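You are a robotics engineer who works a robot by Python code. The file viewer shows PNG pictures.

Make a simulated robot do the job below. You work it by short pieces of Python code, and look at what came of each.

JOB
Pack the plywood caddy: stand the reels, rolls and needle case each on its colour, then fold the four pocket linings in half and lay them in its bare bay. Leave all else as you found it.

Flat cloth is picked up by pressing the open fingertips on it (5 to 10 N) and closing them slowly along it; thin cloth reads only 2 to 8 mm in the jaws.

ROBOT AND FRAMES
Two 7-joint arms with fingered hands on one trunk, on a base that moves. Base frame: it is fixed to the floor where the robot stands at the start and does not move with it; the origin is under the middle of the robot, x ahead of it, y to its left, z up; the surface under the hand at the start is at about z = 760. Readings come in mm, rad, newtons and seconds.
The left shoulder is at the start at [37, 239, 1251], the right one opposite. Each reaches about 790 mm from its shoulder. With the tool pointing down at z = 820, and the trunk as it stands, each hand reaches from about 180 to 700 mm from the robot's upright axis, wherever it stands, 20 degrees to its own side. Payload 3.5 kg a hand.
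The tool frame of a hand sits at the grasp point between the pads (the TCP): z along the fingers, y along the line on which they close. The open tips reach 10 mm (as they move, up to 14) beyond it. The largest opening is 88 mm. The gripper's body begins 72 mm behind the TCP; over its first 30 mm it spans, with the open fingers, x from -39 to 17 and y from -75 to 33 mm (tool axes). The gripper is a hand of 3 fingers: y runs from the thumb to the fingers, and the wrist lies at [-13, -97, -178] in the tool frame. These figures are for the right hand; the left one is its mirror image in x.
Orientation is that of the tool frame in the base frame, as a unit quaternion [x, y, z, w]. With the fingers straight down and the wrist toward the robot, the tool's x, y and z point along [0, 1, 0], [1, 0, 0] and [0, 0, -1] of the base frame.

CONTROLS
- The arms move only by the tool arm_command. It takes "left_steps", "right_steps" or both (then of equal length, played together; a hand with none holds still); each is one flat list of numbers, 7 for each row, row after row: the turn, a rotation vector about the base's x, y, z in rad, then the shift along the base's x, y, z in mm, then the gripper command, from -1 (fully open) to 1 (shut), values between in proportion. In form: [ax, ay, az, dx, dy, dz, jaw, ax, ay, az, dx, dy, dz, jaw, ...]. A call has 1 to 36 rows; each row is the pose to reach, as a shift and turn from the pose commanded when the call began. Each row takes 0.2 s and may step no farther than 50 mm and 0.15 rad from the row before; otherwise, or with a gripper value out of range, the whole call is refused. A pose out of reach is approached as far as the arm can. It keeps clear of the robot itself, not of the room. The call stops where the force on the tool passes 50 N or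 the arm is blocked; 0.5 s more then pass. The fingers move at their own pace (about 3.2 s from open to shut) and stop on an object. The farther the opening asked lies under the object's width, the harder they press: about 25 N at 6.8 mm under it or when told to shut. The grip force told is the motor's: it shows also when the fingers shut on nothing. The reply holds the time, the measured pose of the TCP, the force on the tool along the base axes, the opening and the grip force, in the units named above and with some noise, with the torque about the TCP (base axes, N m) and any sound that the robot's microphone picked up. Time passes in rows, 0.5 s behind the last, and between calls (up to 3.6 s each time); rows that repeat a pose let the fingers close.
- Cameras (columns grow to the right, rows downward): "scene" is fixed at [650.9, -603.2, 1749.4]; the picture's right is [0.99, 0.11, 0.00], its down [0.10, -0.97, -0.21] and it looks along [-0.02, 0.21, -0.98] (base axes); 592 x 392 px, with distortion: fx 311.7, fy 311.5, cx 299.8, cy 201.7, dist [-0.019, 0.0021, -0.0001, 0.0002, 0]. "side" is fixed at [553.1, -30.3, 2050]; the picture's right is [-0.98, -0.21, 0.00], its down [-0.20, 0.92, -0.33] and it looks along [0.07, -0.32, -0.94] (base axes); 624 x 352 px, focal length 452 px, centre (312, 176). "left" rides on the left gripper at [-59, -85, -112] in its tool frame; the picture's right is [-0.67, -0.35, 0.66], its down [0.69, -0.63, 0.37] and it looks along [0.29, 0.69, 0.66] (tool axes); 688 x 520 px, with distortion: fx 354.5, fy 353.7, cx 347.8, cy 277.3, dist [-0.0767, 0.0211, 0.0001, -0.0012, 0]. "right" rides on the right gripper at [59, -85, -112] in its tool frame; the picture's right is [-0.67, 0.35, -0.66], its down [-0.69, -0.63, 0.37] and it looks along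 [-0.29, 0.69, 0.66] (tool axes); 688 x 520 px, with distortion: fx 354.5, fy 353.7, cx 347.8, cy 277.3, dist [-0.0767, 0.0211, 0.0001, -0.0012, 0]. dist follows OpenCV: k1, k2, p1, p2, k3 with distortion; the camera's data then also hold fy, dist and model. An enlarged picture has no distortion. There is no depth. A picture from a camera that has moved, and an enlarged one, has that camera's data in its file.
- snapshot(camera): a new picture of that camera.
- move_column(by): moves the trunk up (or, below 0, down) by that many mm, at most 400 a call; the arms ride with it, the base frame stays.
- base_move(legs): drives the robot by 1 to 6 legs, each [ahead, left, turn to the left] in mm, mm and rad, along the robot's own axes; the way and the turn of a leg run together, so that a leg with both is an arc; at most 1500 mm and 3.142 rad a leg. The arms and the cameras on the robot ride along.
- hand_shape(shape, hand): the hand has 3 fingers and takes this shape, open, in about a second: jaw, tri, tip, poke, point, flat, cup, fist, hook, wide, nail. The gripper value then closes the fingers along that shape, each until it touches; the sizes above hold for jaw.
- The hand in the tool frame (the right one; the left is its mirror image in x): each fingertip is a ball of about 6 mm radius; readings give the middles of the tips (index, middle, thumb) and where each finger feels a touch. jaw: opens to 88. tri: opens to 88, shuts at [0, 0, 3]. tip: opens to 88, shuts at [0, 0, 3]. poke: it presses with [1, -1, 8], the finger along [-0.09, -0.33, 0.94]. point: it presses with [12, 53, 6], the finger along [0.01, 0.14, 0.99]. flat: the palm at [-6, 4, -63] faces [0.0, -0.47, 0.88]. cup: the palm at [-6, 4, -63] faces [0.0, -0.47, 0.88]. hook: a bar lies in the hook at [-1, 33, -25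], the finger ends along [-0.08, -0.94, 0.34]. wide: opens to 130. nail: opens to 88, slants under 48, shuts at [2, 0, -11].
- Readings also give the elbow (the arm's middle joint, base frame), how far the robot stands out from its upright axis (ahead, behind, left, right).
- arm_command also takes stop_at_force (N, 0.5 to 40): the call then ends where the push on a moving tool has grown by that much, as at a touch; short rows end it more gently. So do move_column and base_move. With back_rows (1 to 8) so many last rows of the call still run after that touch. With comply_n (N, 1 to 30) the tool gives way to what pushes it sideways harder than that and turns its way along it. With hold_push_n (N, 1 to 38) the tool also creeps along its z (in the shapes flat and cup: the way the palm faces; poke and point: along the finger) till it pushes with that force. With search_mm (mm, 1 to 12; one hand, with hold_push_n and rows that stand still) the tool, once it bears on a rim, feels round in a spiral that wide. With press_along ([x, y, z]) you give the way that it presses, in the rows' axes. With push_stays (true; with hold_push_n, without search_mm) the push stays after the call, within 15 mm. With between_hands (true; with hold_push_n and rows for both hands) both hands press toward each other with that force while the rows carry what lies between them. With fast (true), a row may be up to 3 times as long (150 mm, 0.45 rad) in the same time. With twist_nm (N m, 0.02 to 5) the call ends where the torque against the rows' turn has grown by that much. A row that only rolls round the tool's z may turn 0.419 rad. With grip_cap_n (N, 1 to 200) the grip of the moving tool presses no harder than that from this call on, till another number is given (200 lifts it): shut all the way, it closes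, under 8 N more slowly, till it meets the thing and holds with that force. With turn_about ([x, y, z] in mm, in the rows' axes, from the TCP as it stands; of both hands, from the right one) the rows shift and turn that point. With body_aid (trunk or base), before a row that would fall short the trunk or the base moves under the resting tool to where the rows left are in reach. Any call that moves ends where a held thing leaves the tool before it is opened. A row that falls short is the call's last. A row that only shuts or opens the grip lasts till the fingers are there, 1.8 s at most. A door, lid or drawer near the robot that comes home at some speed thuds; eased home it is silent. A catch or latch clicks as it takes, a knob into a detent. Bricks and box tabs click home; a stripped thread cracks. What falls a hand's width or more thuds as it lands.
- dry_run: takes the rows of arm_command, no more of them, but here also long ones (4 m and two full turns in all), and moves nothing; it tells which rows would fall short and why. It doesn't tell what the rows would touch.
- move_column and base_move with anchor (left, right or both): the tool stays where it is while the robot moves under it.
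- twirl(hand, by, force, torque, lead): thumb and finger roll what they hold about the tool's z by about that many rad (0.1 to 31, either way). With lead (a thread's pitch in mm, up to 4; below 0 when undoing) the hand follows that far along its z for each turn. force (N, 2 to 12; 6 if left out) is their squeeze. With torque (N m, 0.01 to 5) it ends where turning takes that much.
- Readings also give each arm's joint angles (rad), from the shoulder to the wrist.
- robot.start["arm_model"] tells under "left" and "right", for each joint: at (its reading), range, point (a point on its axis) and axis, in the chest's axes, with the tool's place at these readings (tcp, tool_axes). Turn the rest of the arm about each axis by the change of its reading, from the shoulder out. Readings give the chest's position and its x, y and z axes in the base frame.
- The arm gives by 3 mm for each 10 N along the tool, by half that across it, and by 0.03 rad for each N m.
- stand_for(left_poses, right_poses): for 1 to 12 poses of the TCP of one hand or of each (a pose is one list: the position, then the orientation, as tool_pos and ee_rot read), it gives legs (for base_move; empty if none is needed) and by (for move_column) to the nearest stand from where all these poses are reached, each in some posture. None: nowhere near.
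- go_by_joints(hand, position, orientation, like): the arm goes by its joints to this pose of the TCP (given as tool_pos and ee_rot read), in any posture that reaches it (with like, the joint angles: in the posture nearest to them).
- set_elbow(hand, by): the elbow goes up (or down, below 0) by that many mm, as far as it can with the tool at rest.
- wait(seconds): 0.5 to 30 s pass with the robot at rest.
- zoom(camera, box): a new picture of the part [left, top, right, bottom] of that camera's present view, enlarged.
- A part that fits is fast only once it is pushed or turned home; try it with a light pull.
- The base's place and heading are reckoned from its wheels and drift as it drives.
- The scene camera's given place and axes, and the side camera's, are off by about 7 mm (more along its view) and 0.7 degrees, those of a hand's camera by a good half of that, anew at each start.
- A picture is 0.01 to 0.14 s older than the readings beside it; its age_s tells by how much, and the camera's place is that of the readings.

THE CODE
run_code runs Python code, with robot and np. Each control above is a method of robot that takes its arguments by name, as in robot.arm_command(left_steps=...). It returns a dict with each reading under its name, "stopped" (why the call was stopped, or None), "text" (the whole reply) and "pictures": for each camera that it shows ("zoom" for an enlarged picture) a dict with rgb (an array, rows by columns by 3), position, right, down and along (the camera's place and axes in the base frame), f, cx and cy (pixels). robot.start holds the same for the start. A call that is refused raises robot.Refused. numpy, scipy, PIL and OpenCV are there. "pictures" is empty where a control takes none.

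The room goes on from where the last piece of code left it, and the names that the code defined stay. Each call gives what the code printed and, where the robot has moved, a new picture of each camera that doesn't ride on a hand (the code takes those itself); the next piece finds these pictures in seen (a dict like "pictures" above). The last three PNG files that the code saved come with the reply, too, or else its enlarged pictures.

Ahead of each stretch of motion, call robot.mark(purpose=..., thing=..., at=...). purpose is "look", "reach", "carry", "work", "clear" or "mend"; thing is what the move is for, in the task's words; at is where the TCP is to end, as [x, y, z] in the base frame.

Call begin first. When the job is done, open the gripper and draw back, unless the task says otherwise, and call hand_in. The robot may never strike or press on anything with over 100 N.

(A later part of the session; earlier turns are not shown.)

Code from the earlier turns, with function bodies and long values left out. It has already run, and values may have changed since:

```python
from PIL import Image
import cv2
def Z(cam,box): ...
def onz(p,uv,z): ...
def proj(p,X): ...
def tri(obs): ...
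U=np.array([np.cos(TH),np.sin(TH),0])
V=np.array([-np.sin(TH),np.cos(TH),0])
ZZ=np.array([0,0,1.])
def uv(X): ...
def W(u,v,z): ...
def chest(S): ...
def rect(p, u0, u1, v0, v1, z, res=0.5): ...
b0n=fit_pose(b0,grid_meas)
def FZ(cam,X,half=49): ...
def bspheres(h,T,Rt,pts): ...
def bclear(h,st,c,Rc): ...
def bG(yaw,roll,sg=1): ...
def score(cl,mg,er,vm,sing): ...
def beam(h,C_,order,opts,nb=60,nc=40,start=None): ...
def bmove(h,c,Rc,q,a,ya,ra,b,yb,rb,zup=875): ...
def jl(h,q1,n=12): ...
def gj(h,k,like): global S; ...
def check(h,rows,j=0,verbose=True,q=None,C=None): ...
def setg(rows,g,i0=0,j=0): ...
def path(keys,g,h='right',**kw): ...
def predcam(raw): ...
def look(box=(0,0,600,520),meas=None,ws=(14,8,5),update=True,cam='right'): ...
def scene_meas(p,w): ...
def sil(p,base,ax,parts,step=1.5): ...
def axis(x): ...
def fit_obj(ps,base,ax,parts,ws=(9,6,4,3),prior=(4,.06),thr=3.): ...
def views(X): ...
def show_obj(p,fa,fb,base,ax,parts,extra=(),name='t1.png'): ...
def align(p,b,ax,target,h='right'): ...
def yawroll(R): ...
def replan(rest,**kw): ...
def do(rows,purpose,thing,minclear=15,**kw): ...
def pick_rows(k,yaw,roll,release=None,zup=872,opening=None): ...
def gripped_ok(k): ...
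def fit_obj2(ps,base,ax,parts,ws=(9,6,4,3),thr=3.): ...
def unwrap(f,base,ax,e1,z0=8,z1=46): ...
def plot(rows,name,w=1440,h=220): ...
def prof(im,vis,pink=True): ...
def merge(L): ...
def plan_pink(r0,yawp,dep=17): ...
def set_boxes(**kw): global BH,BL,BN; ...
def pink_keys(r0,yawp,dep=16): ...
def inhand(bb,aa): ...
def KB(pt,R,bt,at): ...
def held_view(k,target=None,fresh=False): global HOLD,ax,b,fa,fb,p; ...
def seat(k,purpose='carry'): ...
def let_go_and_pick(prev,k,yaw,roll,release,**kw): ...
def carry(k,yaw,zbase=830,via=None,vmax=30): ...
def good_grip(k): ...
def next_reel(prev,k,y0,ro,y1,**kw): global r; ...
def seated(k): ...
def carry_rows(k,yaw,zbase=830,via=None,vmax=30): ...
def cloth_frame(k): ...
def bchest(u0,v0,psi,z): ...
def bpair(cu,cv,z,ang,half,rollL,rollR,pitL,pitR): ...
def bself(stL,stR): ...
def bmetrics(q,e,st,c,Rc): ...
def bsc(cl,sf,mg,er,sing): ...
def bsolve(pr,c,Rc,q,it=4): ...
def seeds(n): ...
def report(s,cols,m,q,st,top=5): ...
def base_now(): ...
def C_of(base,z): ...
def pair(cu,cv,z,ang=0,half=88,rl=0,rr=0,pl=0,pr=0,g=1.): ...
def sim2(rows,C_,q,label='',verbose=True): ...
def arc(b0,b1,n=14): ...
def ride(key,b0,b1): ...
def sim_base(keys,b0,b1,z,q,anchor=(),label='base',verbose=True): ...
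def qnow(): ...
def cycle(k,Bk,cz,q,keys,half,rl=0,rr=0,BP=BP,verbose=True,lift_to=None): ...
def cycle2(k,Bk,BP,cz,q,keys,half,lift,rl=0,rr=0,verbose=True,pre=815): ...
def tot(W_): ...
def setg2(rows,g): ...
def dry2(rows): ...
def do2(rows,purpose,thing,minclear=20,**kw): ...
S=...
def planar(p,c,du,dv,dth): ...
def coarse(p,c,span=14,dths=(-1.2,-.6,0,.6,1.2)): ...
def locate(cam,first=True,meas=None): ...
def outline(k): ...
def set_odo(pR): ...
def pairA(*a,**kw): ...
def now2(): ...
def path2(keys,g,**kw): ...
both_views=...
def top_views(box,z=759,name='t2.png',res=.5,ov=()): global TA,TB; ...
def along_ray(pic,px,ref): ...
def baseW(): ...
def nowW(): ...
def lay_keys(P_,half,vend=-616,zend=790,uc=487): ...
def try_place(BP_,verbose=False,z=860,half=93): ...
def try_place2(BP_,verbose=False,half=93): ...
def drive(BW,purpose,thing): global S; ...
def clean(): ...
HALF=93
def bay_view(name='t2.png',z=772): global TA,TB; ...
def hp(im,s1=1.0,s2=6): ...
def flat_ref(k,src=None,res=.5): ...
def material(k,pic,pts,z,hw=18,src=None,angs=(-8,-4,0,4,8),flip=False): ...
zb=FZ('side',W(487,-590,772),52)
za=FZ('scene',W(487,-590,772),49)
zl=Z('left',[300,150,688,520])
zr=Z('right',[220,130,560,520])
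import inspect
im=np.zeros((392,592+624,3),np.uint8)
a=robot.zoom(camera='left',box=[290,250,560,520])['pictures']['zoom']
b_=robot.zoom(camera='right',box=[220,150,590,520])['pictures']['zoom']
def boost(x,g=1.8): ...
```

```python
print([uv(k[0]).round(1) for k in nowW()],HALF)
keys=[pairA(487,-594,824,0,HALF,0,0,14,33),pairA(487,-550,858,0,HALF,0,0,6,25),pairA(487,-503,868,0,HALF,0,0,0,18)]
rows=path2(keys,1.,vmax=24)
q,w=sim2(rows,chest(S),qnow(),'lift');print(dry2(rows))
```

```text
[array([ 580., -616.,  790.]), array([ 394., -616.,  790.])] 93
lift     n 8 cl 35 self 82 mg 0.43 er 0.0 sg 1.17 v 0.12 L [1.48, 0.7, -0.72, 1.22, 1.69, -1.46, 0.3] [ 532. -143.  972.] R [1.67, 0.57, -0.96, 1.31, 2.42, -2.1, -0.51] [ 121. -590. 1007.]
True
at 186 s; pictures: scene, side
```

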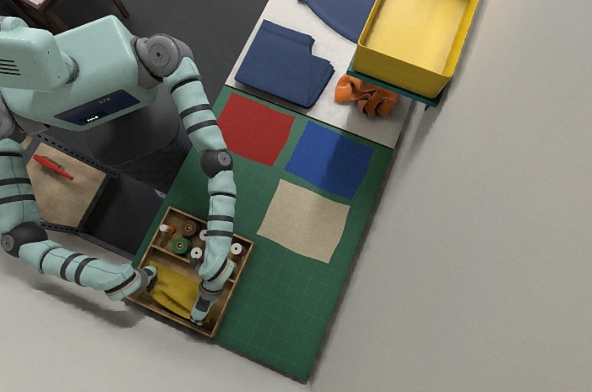

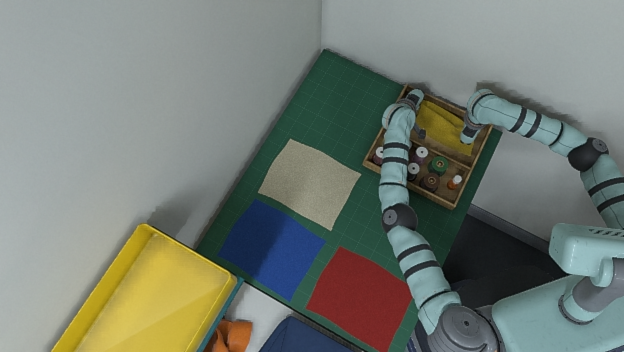

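```python
r=do2(rows,'mend','yellow pocket lining')
both_views('t1.png');bay_view('t2.png',z=790)
print(S['left_fingertips'],S['right_fingertips'])
```

```text
mend     n 8 cl 35 self 82 mg 0.43 er 0.0 sg 1.17 v 0.12 L [1.48, 0.7, -0.72, 1.22, 1.69, -1.46, 0.3] [ 532. -143.  972.] R [1.67, 0.57, -0.96, 1.31, 2.42, -2.1, -0.51] [ 121. -590. 1007.]
t=188.0 stopped=None
 left tcp(uvz) [ 572.9 -512.7  868.5] cmd [ 572.8 -511.9  869.1] F(uvz) [ 0.1 -0.2 -0.5] gap 4.5 grip 24.7 elbow [ 528.6 -141.9  973. ] q [1.482, 0.698, -0.702, 1.227, 1.686, -1.475, 0.302] tips [[-6.4, 14.7, 2.1], [10.3, 2.5, 1.0], [-4.3, 5.0, -2.1]]
 right tcp(uvz) [ 386.9 -509.2  868.9] cmd [ 386.8 -508.2  869.1] F(uvz) [ 0.6 -2.3 -0.1] gap 0.0 grip 25.1 elbow [ 117.9 -587.8 1007. ] q [1.669, 0.567, -0.939, 1.309, 2.421, -2.126, -0.497] tips [[5.9, 13.3, 1.4], [-8.7, -10.1, -2.3], [0.9, 7.2, -2.2]]
  >> left joints allow a turn about the tool's z of: [0.698, -1.396]
  >> right joints allow a turn about the tool's z of: [2.793, -0.524]
[[-6.4, 14.7, 2.1], [10.3, 2.5, 1.0], [-4.3, 5.0, -2.1]] [[5.9, 13.3, 1.4], [-8.7, -10.1, -2.3], [0.9, 7.2, -2.2]]
at 188 s; pictures: scene, side, t1.png, t2.png
```

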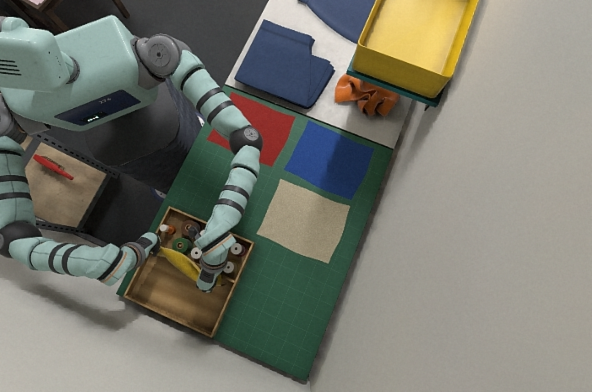

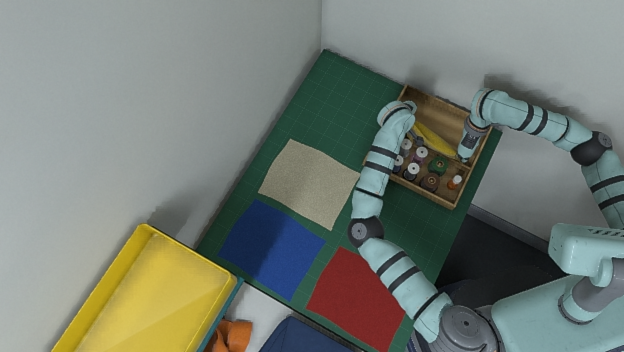

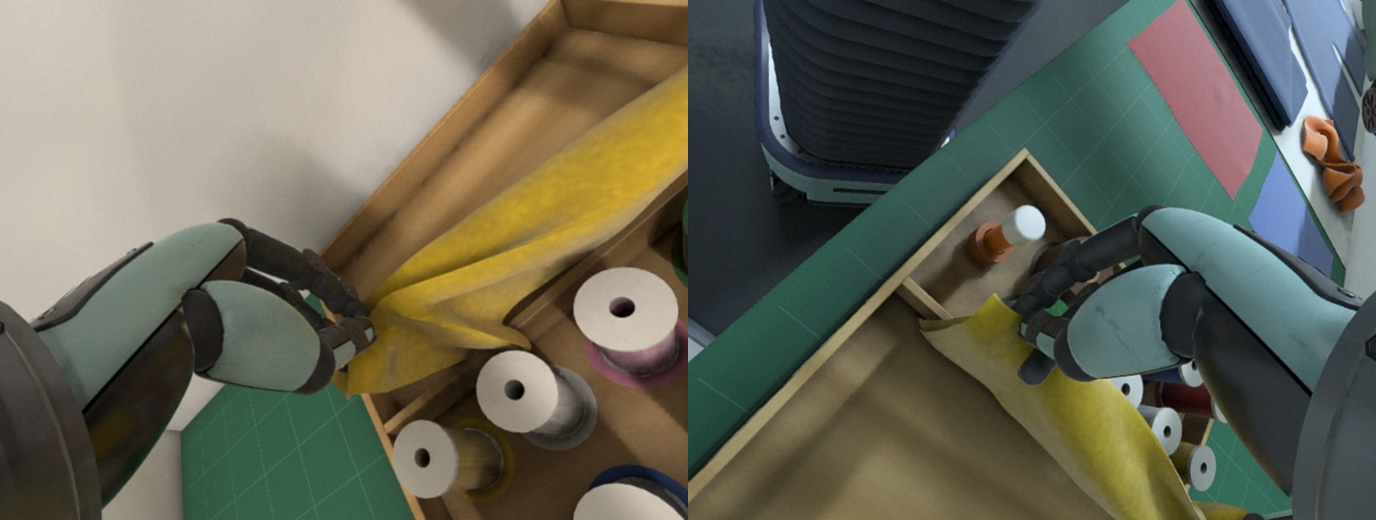

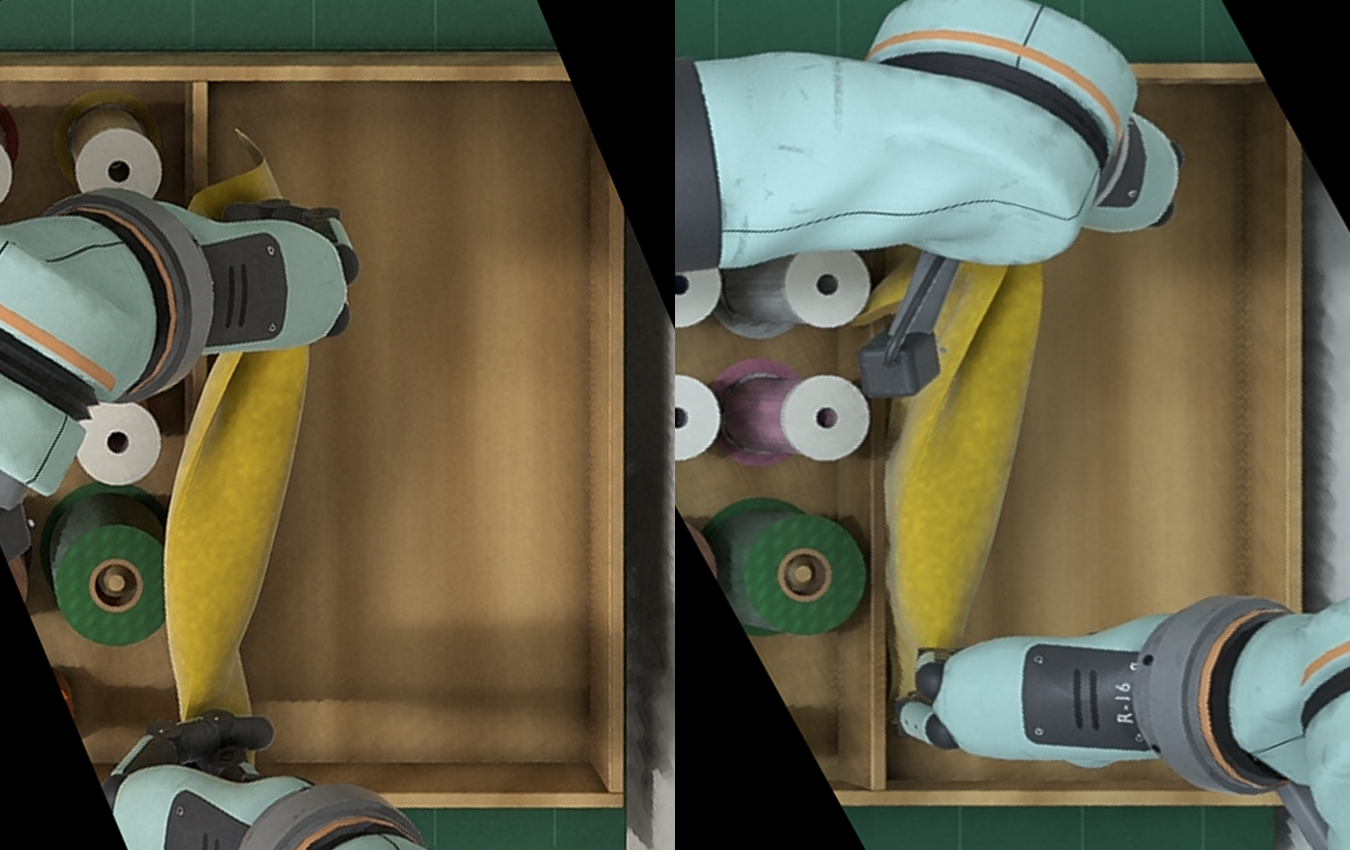

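```python
a=robot.zoom(camera='left',box=[320,60,688,460])['pictures']['zoom'];b_=robot.zoom(camera='right',box=[190,240,570,520])['pictures']['zoom']
Image.fromarray(boost(a['rgb'],1.3)).resize((1200,900),Image.LANCZOS).save('t1.png');Image.fromarray(boost(b_['rgb'],1.3)).resize((1200,900),Image.LANCZOS).save('t2.png')
c=W(487,-510,820);TA=FZ('scene',c,60);TB=FZ('side',c,66)
print(TA['rgb'].shape,TB['rgb'].shape)
Image.fromarray(np.hstack([cv2.resize(boost(TA['rgb'],1.3),(900,900*TA['rgb'].shape[0]//TA['rgb'].shape[1]))[:500],cv2.resize(boost(TB['rgb'],1.3),(900,900*TB['rgb'].shape[0]//TB['rgb'].shape[1]))[:500]])).save('t3.png')
for p in (a,b_): print(uv(p['position']).round())
```

```text
(393, 592, 3) (352, 624, 3)
[ 515. -427.  981.]
[ 327. -554. 1001.]
at 188 s; pictures: t1.png, t2.png, t3.png
```

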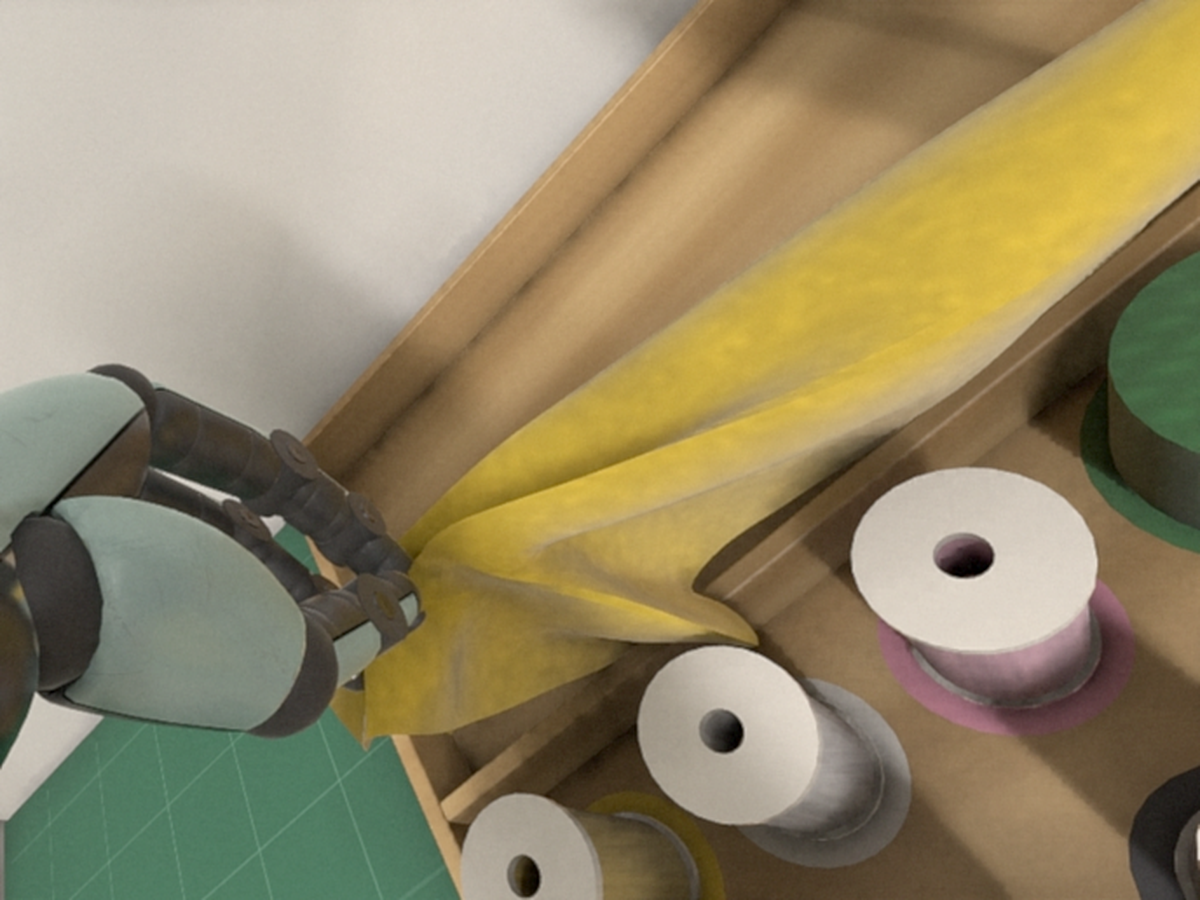

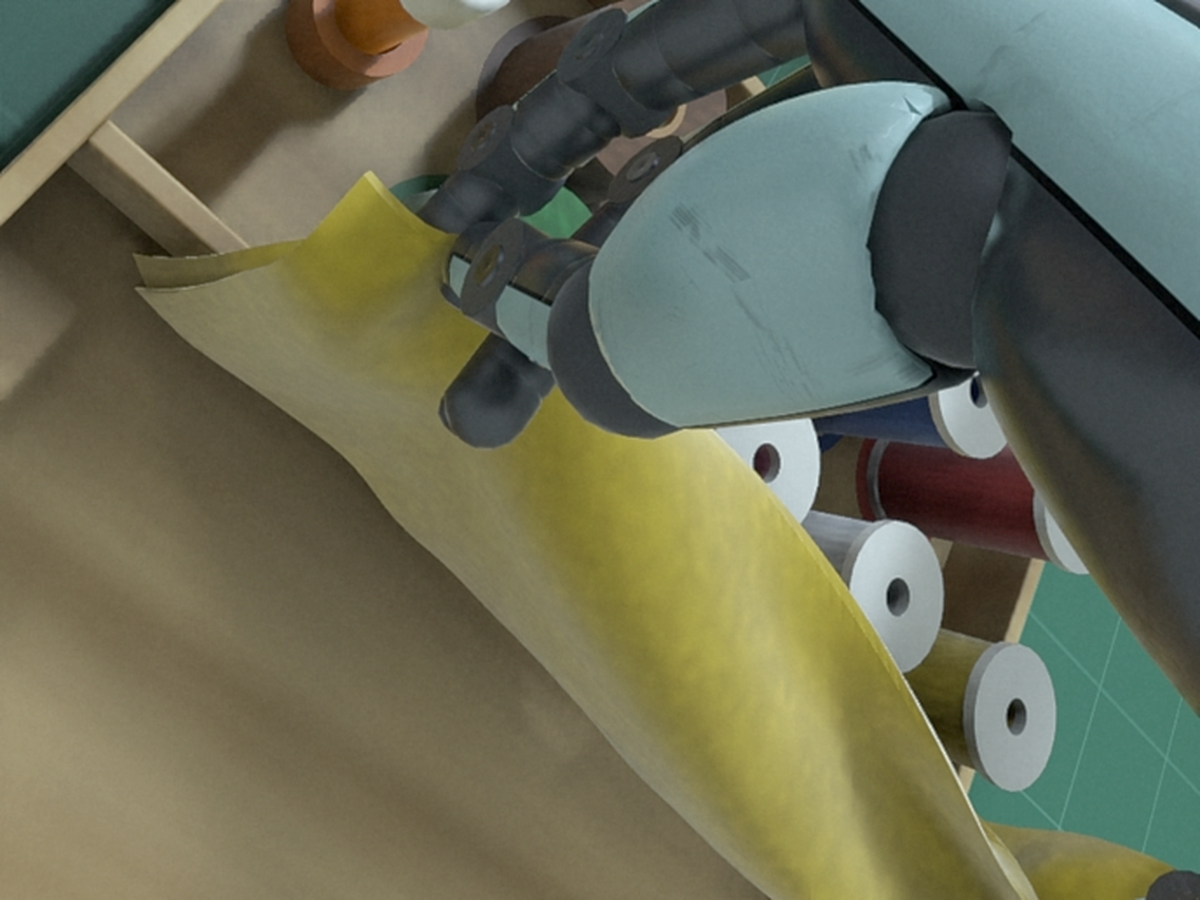

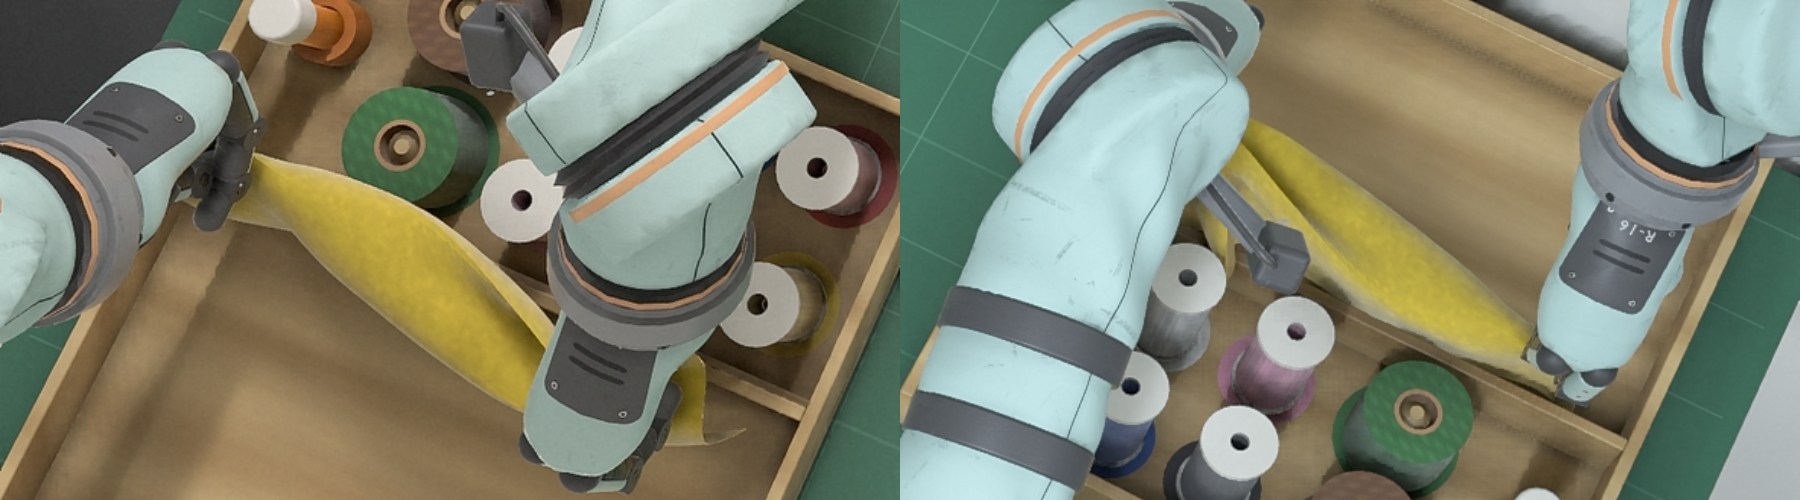

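```python
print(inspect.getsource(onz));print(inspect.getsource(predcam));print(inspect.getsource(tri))
sc=688/1200
P_=predcam(b_)
for px in [(135,255),(135,290),(200,350),(350,460),(400,520),(600,730),(770,898)]:
    print(px,[uv(onz(P_,px[0]*sc,px[1]*sc,z)).round().tolist() for z in(770,780,800)])
print([ (uv(onz(P_,370*sc,172*sc,z)).round().tolist()) for z in (850,865)])
```

```text
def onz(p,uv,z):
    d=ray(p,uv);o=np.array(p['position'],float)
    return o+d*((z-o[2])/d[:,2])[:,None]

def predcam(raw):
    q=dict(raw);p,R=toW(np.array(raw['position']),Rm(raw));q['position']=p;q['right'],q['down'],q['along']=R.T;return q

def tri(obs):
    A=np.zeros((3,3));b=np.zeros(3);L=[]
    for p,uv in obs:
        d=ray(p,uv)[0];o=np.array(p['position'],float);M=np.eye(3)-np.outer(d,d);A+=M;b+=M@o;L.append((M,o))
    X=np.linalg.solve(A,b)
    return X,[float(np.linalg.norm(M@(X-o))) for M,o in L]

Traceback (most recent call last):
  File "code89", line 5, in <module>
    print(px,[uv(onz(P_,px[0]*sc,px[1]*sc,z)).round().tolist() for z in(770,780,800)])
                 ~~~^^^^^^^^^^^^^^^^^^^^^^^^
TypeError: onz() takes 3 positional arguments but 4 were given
at 188 s; pictures: none, as the robot has not moved
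```

```python
for px in [(135,255),(135,290),(200,350),(350,460),(400,520),(600,730),(770,898)]:
    print(px,[uv(onz(P_,np.array(px)*sc,z)[0]).round().tolist() for z in(770,780,800)])
print([ (uv(onz(P_,np.array((370,172))*sc,z)[0]).round().tolist()) for z in (850,865)])
print(P_['rgb'].shape)
```

```text
(135, 255) [[368.0, -508.0, 770.0], [367.0, -510.0, 780.0], [364.0, -514.0, 800.0]]
(135, 290) [[373.0, -513.0, 770.0], [371.0, -515.0, 780.0], [368.0, -518.0, 800.0]]
(200, 350) [[392.0, -514.0, 770.0], [389.0, -516.0, 780.0], [384.0, -519.0, 800.0]]
(350, 460) [[435.0, -511.0, 770.0], [430.0, -513.0, 780.0], [422.0, -517.0, 800.0]]
(400, 520) [[453.0, -514.0, 770.0], [448.0, -516.0, 780.0], [438.0, -519.0, 800.0]]
(600, 730) [[531.0, -522.0, 770.0], [523.0, -523.0, 780.0], [506.0, -526.0, 800.0]]
(770, 898) [[606.0, -527.0, 770.0], [594.0, -528.0, 780.0], [570.0, -530.0, 800.0]]
[[375.0, -490.0, 850.0], [371.0, -496.0, 865.0]]
(516, 688, 3)
at 188 s; pictures: none, as the robot has not moved
```

```python
keys=[pairA(487,-508,848,0,HALF,0,0,0,18),pairA(487,-542,815,0,HALF,0,0,5,24),pairA(487,-578,794,0,HALF,0,0,11,30),pairA(487,-616,788,0,HALF,0,0,18,36)]
rows=path2(keys,1.,vmax=16,blend=20)
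r=do2(rows,'work','yellow pocket lining')
both_views('t1.png');bay_view('t2.png',z=772)
```

```text
work     n10 cl 25 self 83 mg 0.38 er 0.0 sg 1.19 v 0.11 L [1.46, 0.34, -0.6, 0.68, 1.51, -0.87, -0.32] [ 469. -215.  932.] R [1.54, 0.55, -0.95, 1.16, 1.97, -2.08, -0.77] [ 111. -590.  966.]
t=191.6 stopped=None
 left tcp(uvz) [ 570.3 -624.9  788.9] cmd [ 570.5 -624.9  789.1] F(uvz) [-2.8  0.4  0.1] gap 2.1 grip 24.7 elbow [ 467.1 -212.4  933. ] q [1.459, 0.353, -0.6, 0.703, 1.503, -0.885, -0.305] tips [[0.3, 13.6, 3.4], [8.3, -1.8, -0.6], [-4.3, 5.9, -2.1]]
 right tcp(uvz) [ 385.3 -621.5  789. ] cmd [ 384.5 -621.2  789.1] F(uvz) [ 1.4 -0.4  1.9] gap 0.0 grip 24.2 elbow [ 108.7 -588.5  970. ] q [1.552, 0.553, -0.963, 1.155, 1.983, -2.075, -0.77] tips [[5.9, 13.3, 1.4], [-7.9, -9.0, -2.9], [0.7, 9.3, -3.2]]
  >> left joints allow a turn about the tool's z of: [0.175, -1.396]
  >> right joints allow a turn about the tool's z of: [3.84, -1.396]
at 192 s; pictures: scene, side, t1.png, t2.png
```

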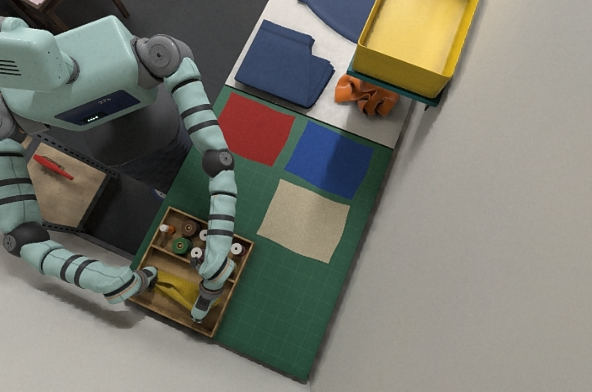

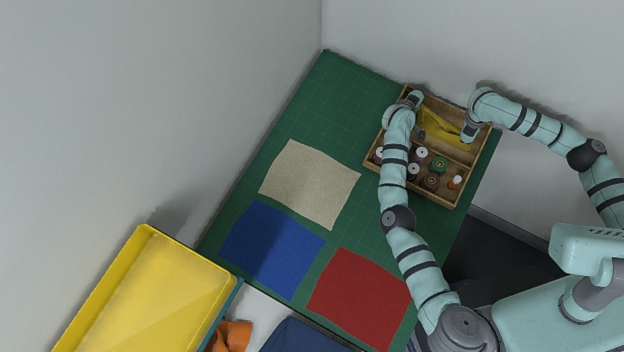

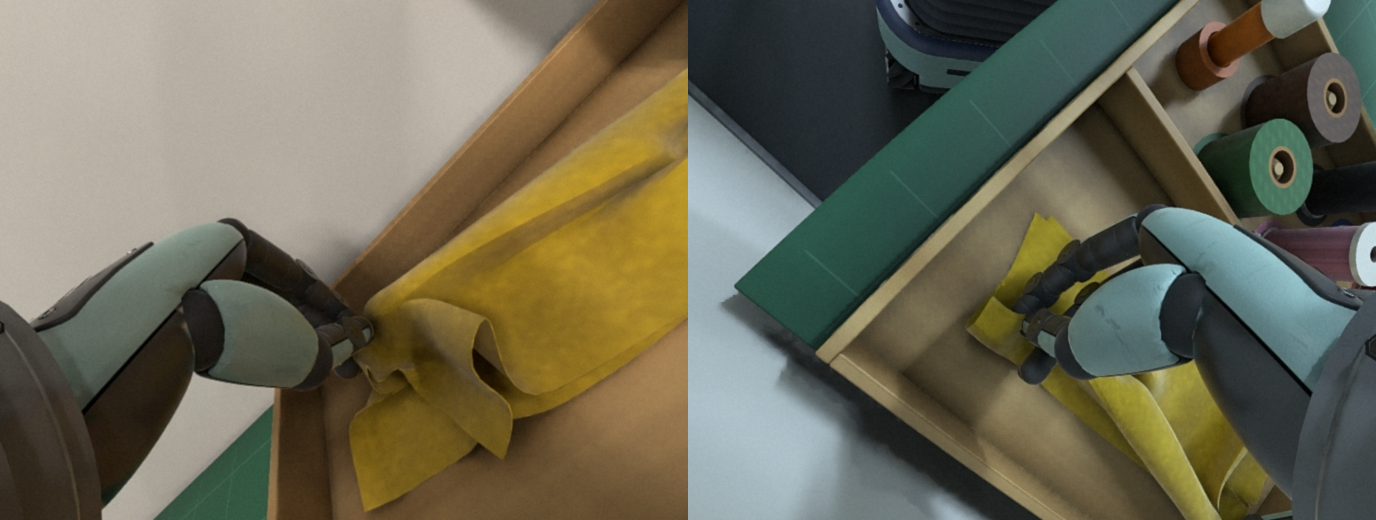

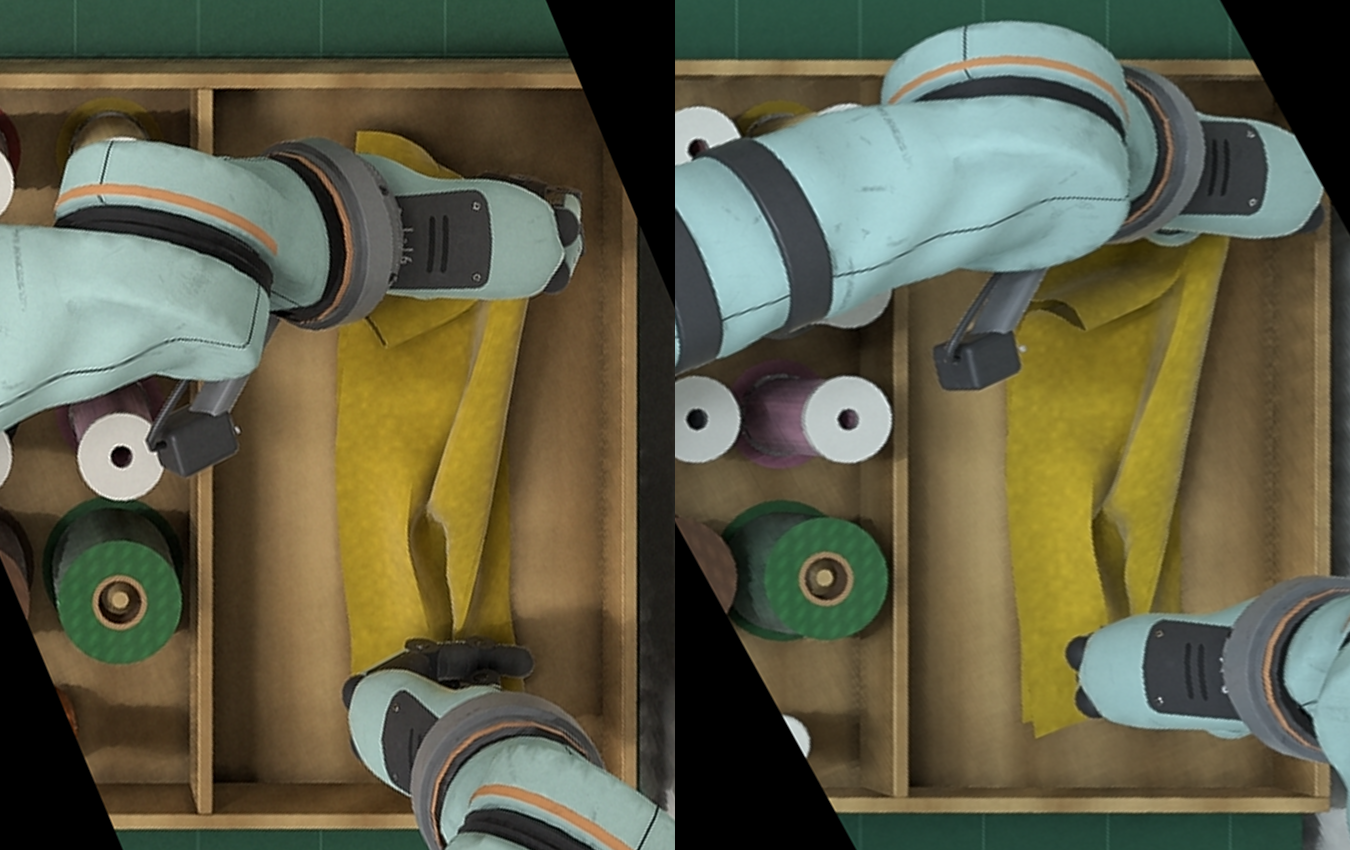

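```python
HALF=96
keys=[pairA(486,-616,825,0,95,0,0,18,36),pairA(486,-616,868,0,HALF,0,0,20,36)]
rows=path2(keys,1.,vmax=20,blend=20)
r=do2(rows,'mend','yellow pocket lining')
both_views('t1.png');bay_view('t2.png',z=790)
```

```text
mend     n 5 cl 35 self 86 mg 0.41 er 0.0 sg 1.24 v 0.06 L [1.53, 0.43, -0.59, 0.83, 1.51, -0.99, -0.14] [ 487. -208.  959.] R [1.69, 0.63, -0.98, 1.2, 2.2, -2.22, -0.65] [ 111. -599. 1017.]
t=193.1 stopped=None
 left tcp(uvz) [ 571.  -624.8  868.8] cmd [ 572.5 -624.9  869.1] F(uvz) [-4.8  1.  -1.1] gap 1.8 grip 25.2 elbow [ 483.8 -205.3  959. ] q [1.524, 0.433, -0.585, 0.848, 1.503, -1.005, -0.122] tips [[-0.7, 15.0, 2.6], [8.1, -3.4, -1.8], [-5.6, 6.0, -1.4]]
 right tcp(uvz) [ 381.6 -621.3  869.5] cmd [ 380.5 -621.1  869.1] F(uvz) [ 3.5  1.2 -0.5] gap 0.0 grip 24.8 elbow [ 108.1 -597.  1020. ] q [1.7, 0.625, -0.983, 1.189, 2.21, -2.217, -0.646] tips [[5.9, 13.3, 1.4], [-7.9, -9.0, -2.9], [0.7, 9.3, -3.2]]
  >> left joints allow a turn about the tool's z of: [0.349, -1.571]
  >> right joints allow a turn about the tool's z of: [4.014, -1.396]
at 194 s; pictures: scene, side, t1.png, t2.png
```

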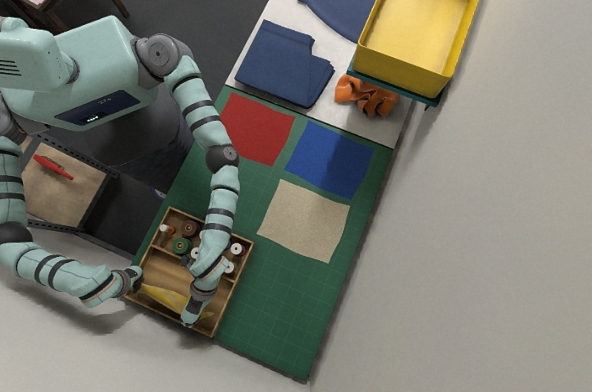

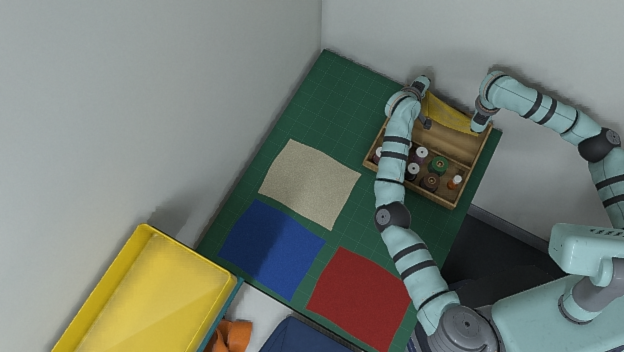

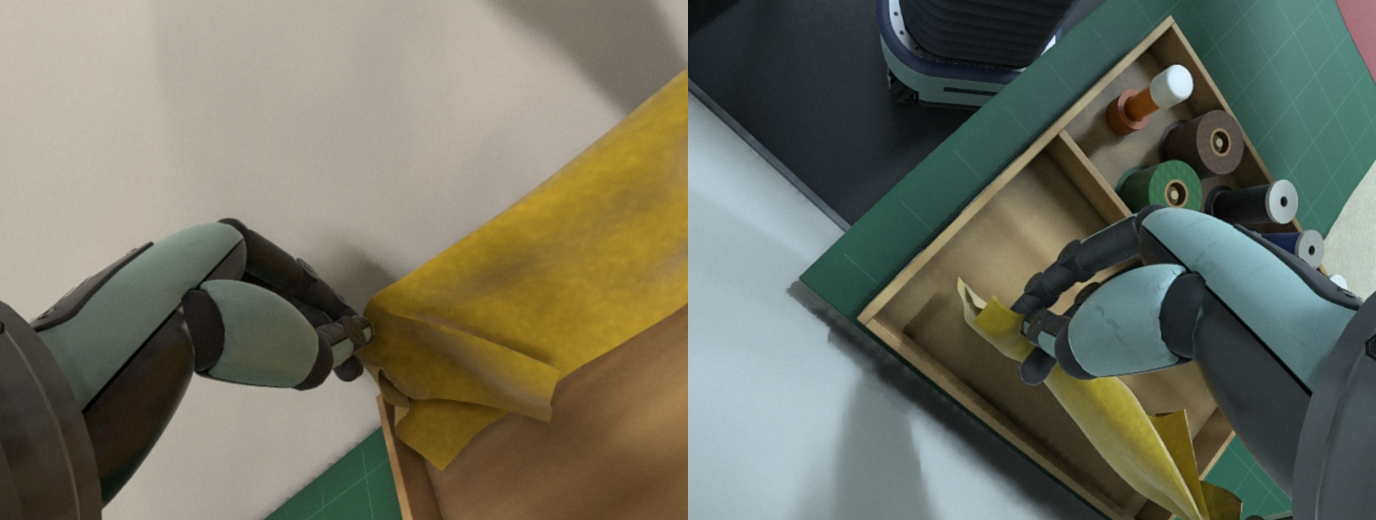

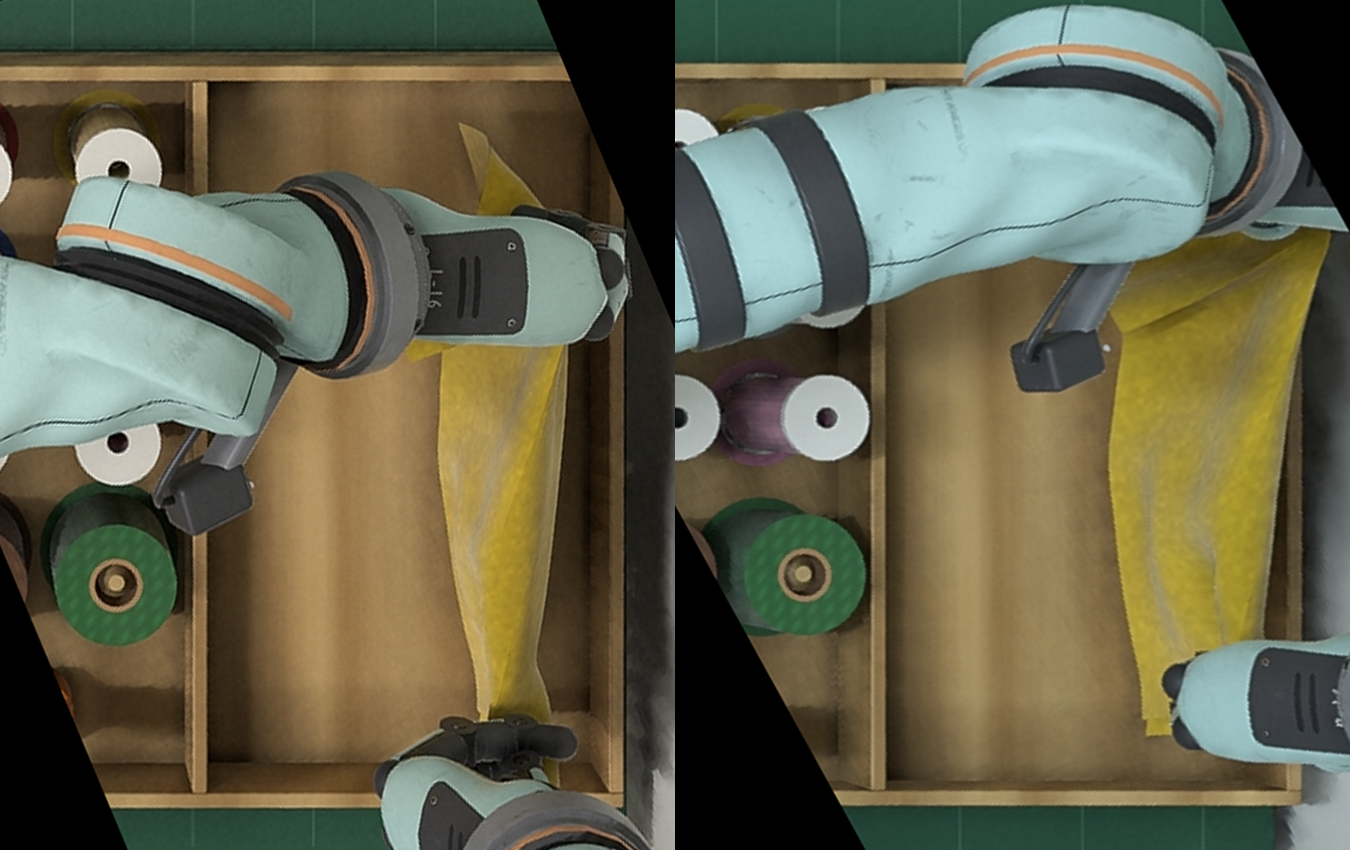

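```python
a=robot.zoom(camera='left',box=[300,260,590,480])['pictures']['zoom'];b_=robot.zoom(camera='right',box=[230,240,570,520])['pictures']['zoom']
Image.fromarray(boost(a['rgb'],1.6)).resize((1200,900),Image.LANCZOS).save('t1.png');Image.fromarray(boost(b_['rgb'],1.2)).resize((1200,900),Image.LANCZOS).save('t2.png')
c=W(487,-610,820);TA=FZ('scene',c,60);TB=FZ('side',c,66)
Image.fromarray(np.hstack([cv2.resize(boost(TA['rgb'],1.3),(900,900*TA['rgb'].shape[0]//TA['rgb'].shape[1]))[:500],cv2.resize(boost(TB['rgb'],1.3),(900,900*TB['rgb'].shape[0]//TB['rgb'].shape[1]))[:500]])).save('t3.png')
```

```text
at 194 s; pictures: t1.png, t2.png, t3.png
```

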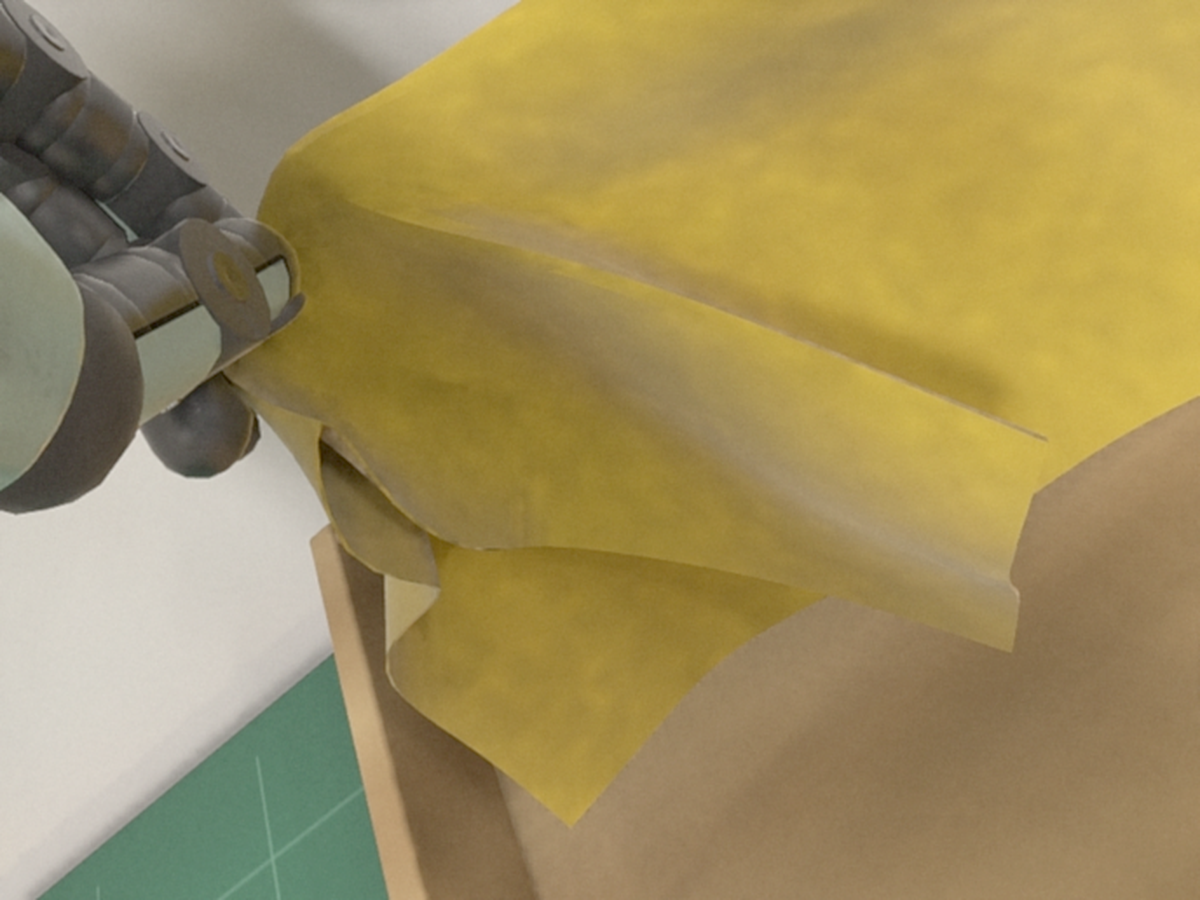

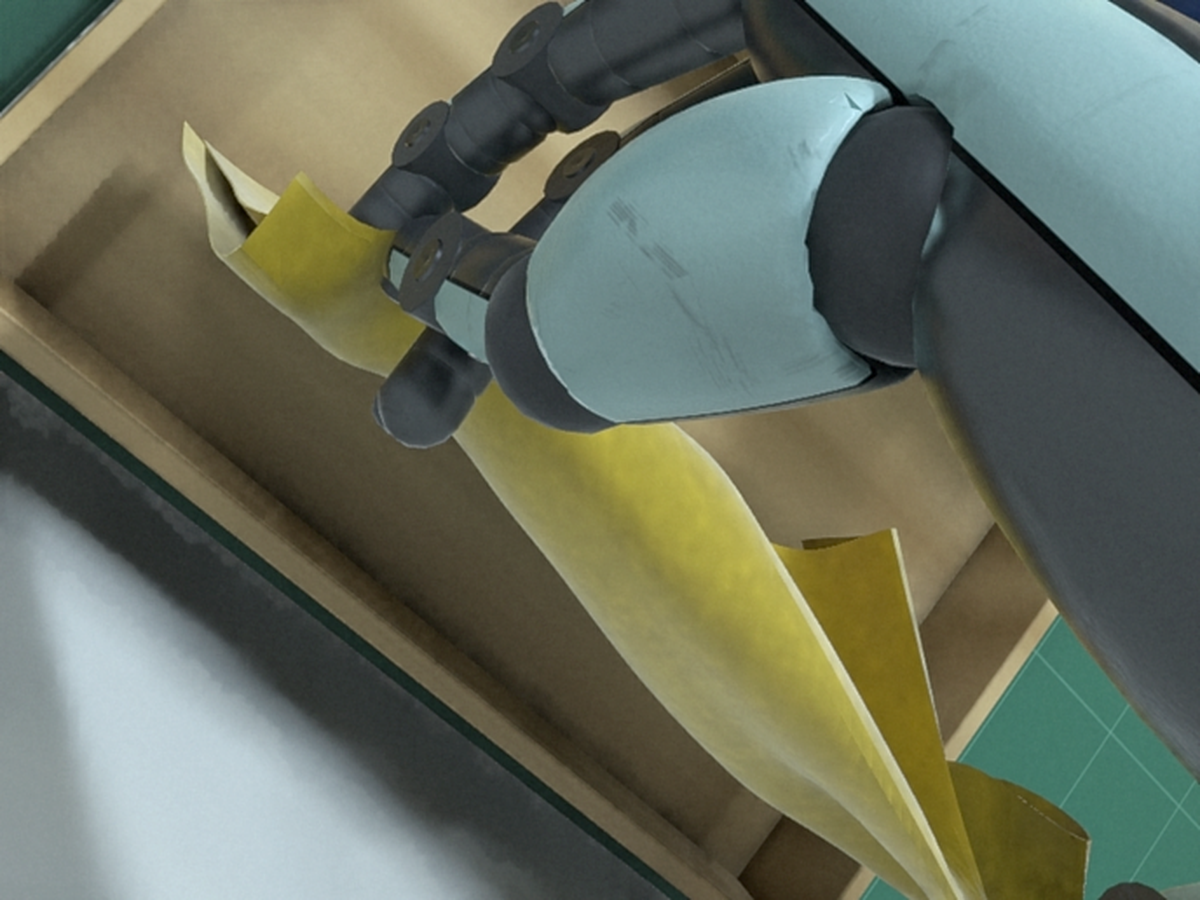

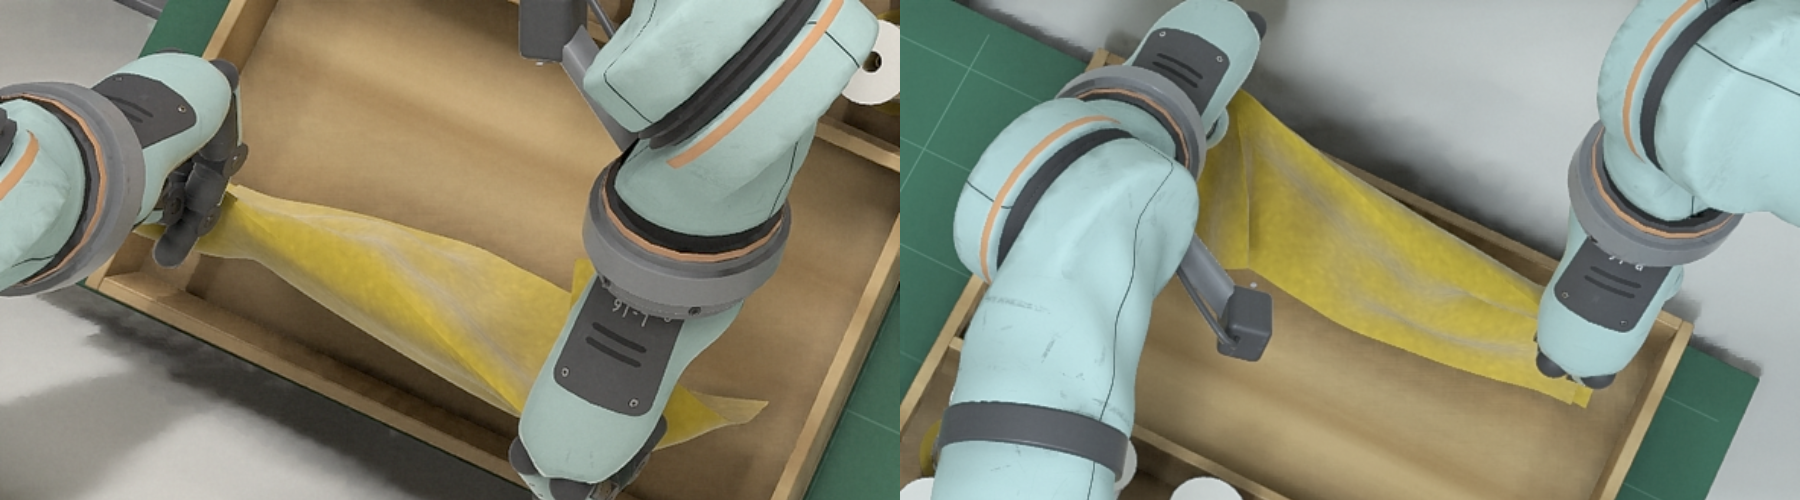

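```python
keys=[pairA(486,-618,858,0,HALF,25,0,20,36)]
rows=path2(keys,1.,vmax=20,blend=20)
r=do2(rows,'mend','yellow pocket lining')
both_views('t1.png');bay_view('t2.png',z=790)
```

```text
mend     n 5 cl 36 self 51 mg 0.58 er 0.0 sg 1.24 v 0.18 L [1.46, 0.46, -0.78, 1.13, 0.82, -0.93, 0.32] [ 490. -195.  937.] R [1.67, 0.62, -0.98, 1.19, 2.17, -2.2, -0.67] [ 111. -599. 1011.]
t=195.4 stopped=None
 left tcp(uvz) [ 570.6 -626.3  860. ] cmd [ 572.5 -626.9  859.1] F(uvz) [-3.6  0.9 -2. ] gap 1.4 grip 25.2 elbow [ 488.5 -189.3  942. ] q [1.457, 0.469, -0.782, 1.154, 0.836, -0.927, 0.325] tips [[-0.7, 15.0, 2.6], [8.1, -4.8, -1.7], [-4.6, 6.3, -1.1]]
 right tcp(uvz) [ 381.8 -623.5  859.2] cmd [ 380.5 -623.1  859.1] F(uvz) [ 5.  -0.2  2.3] gap 0.0 grip 25.1 elbow [ 107.5 -595.1 1014. ] q [1.674, 0.614, -0.977, 1.18, 2.173, -2.196, -0.672] tips [[5.9, 13.3, 1.4], [-7.9, -9.0, -2.9], [0.7, 9.3, -3.2]]
  >> left joints allow a turn about the tool's z of: [0.873, -1.047]
  >> right joints allow a turn about the tool's z of: [3.665, -1.047]
at 196 s; pictures: scene, side, t1.png, t2.png
```

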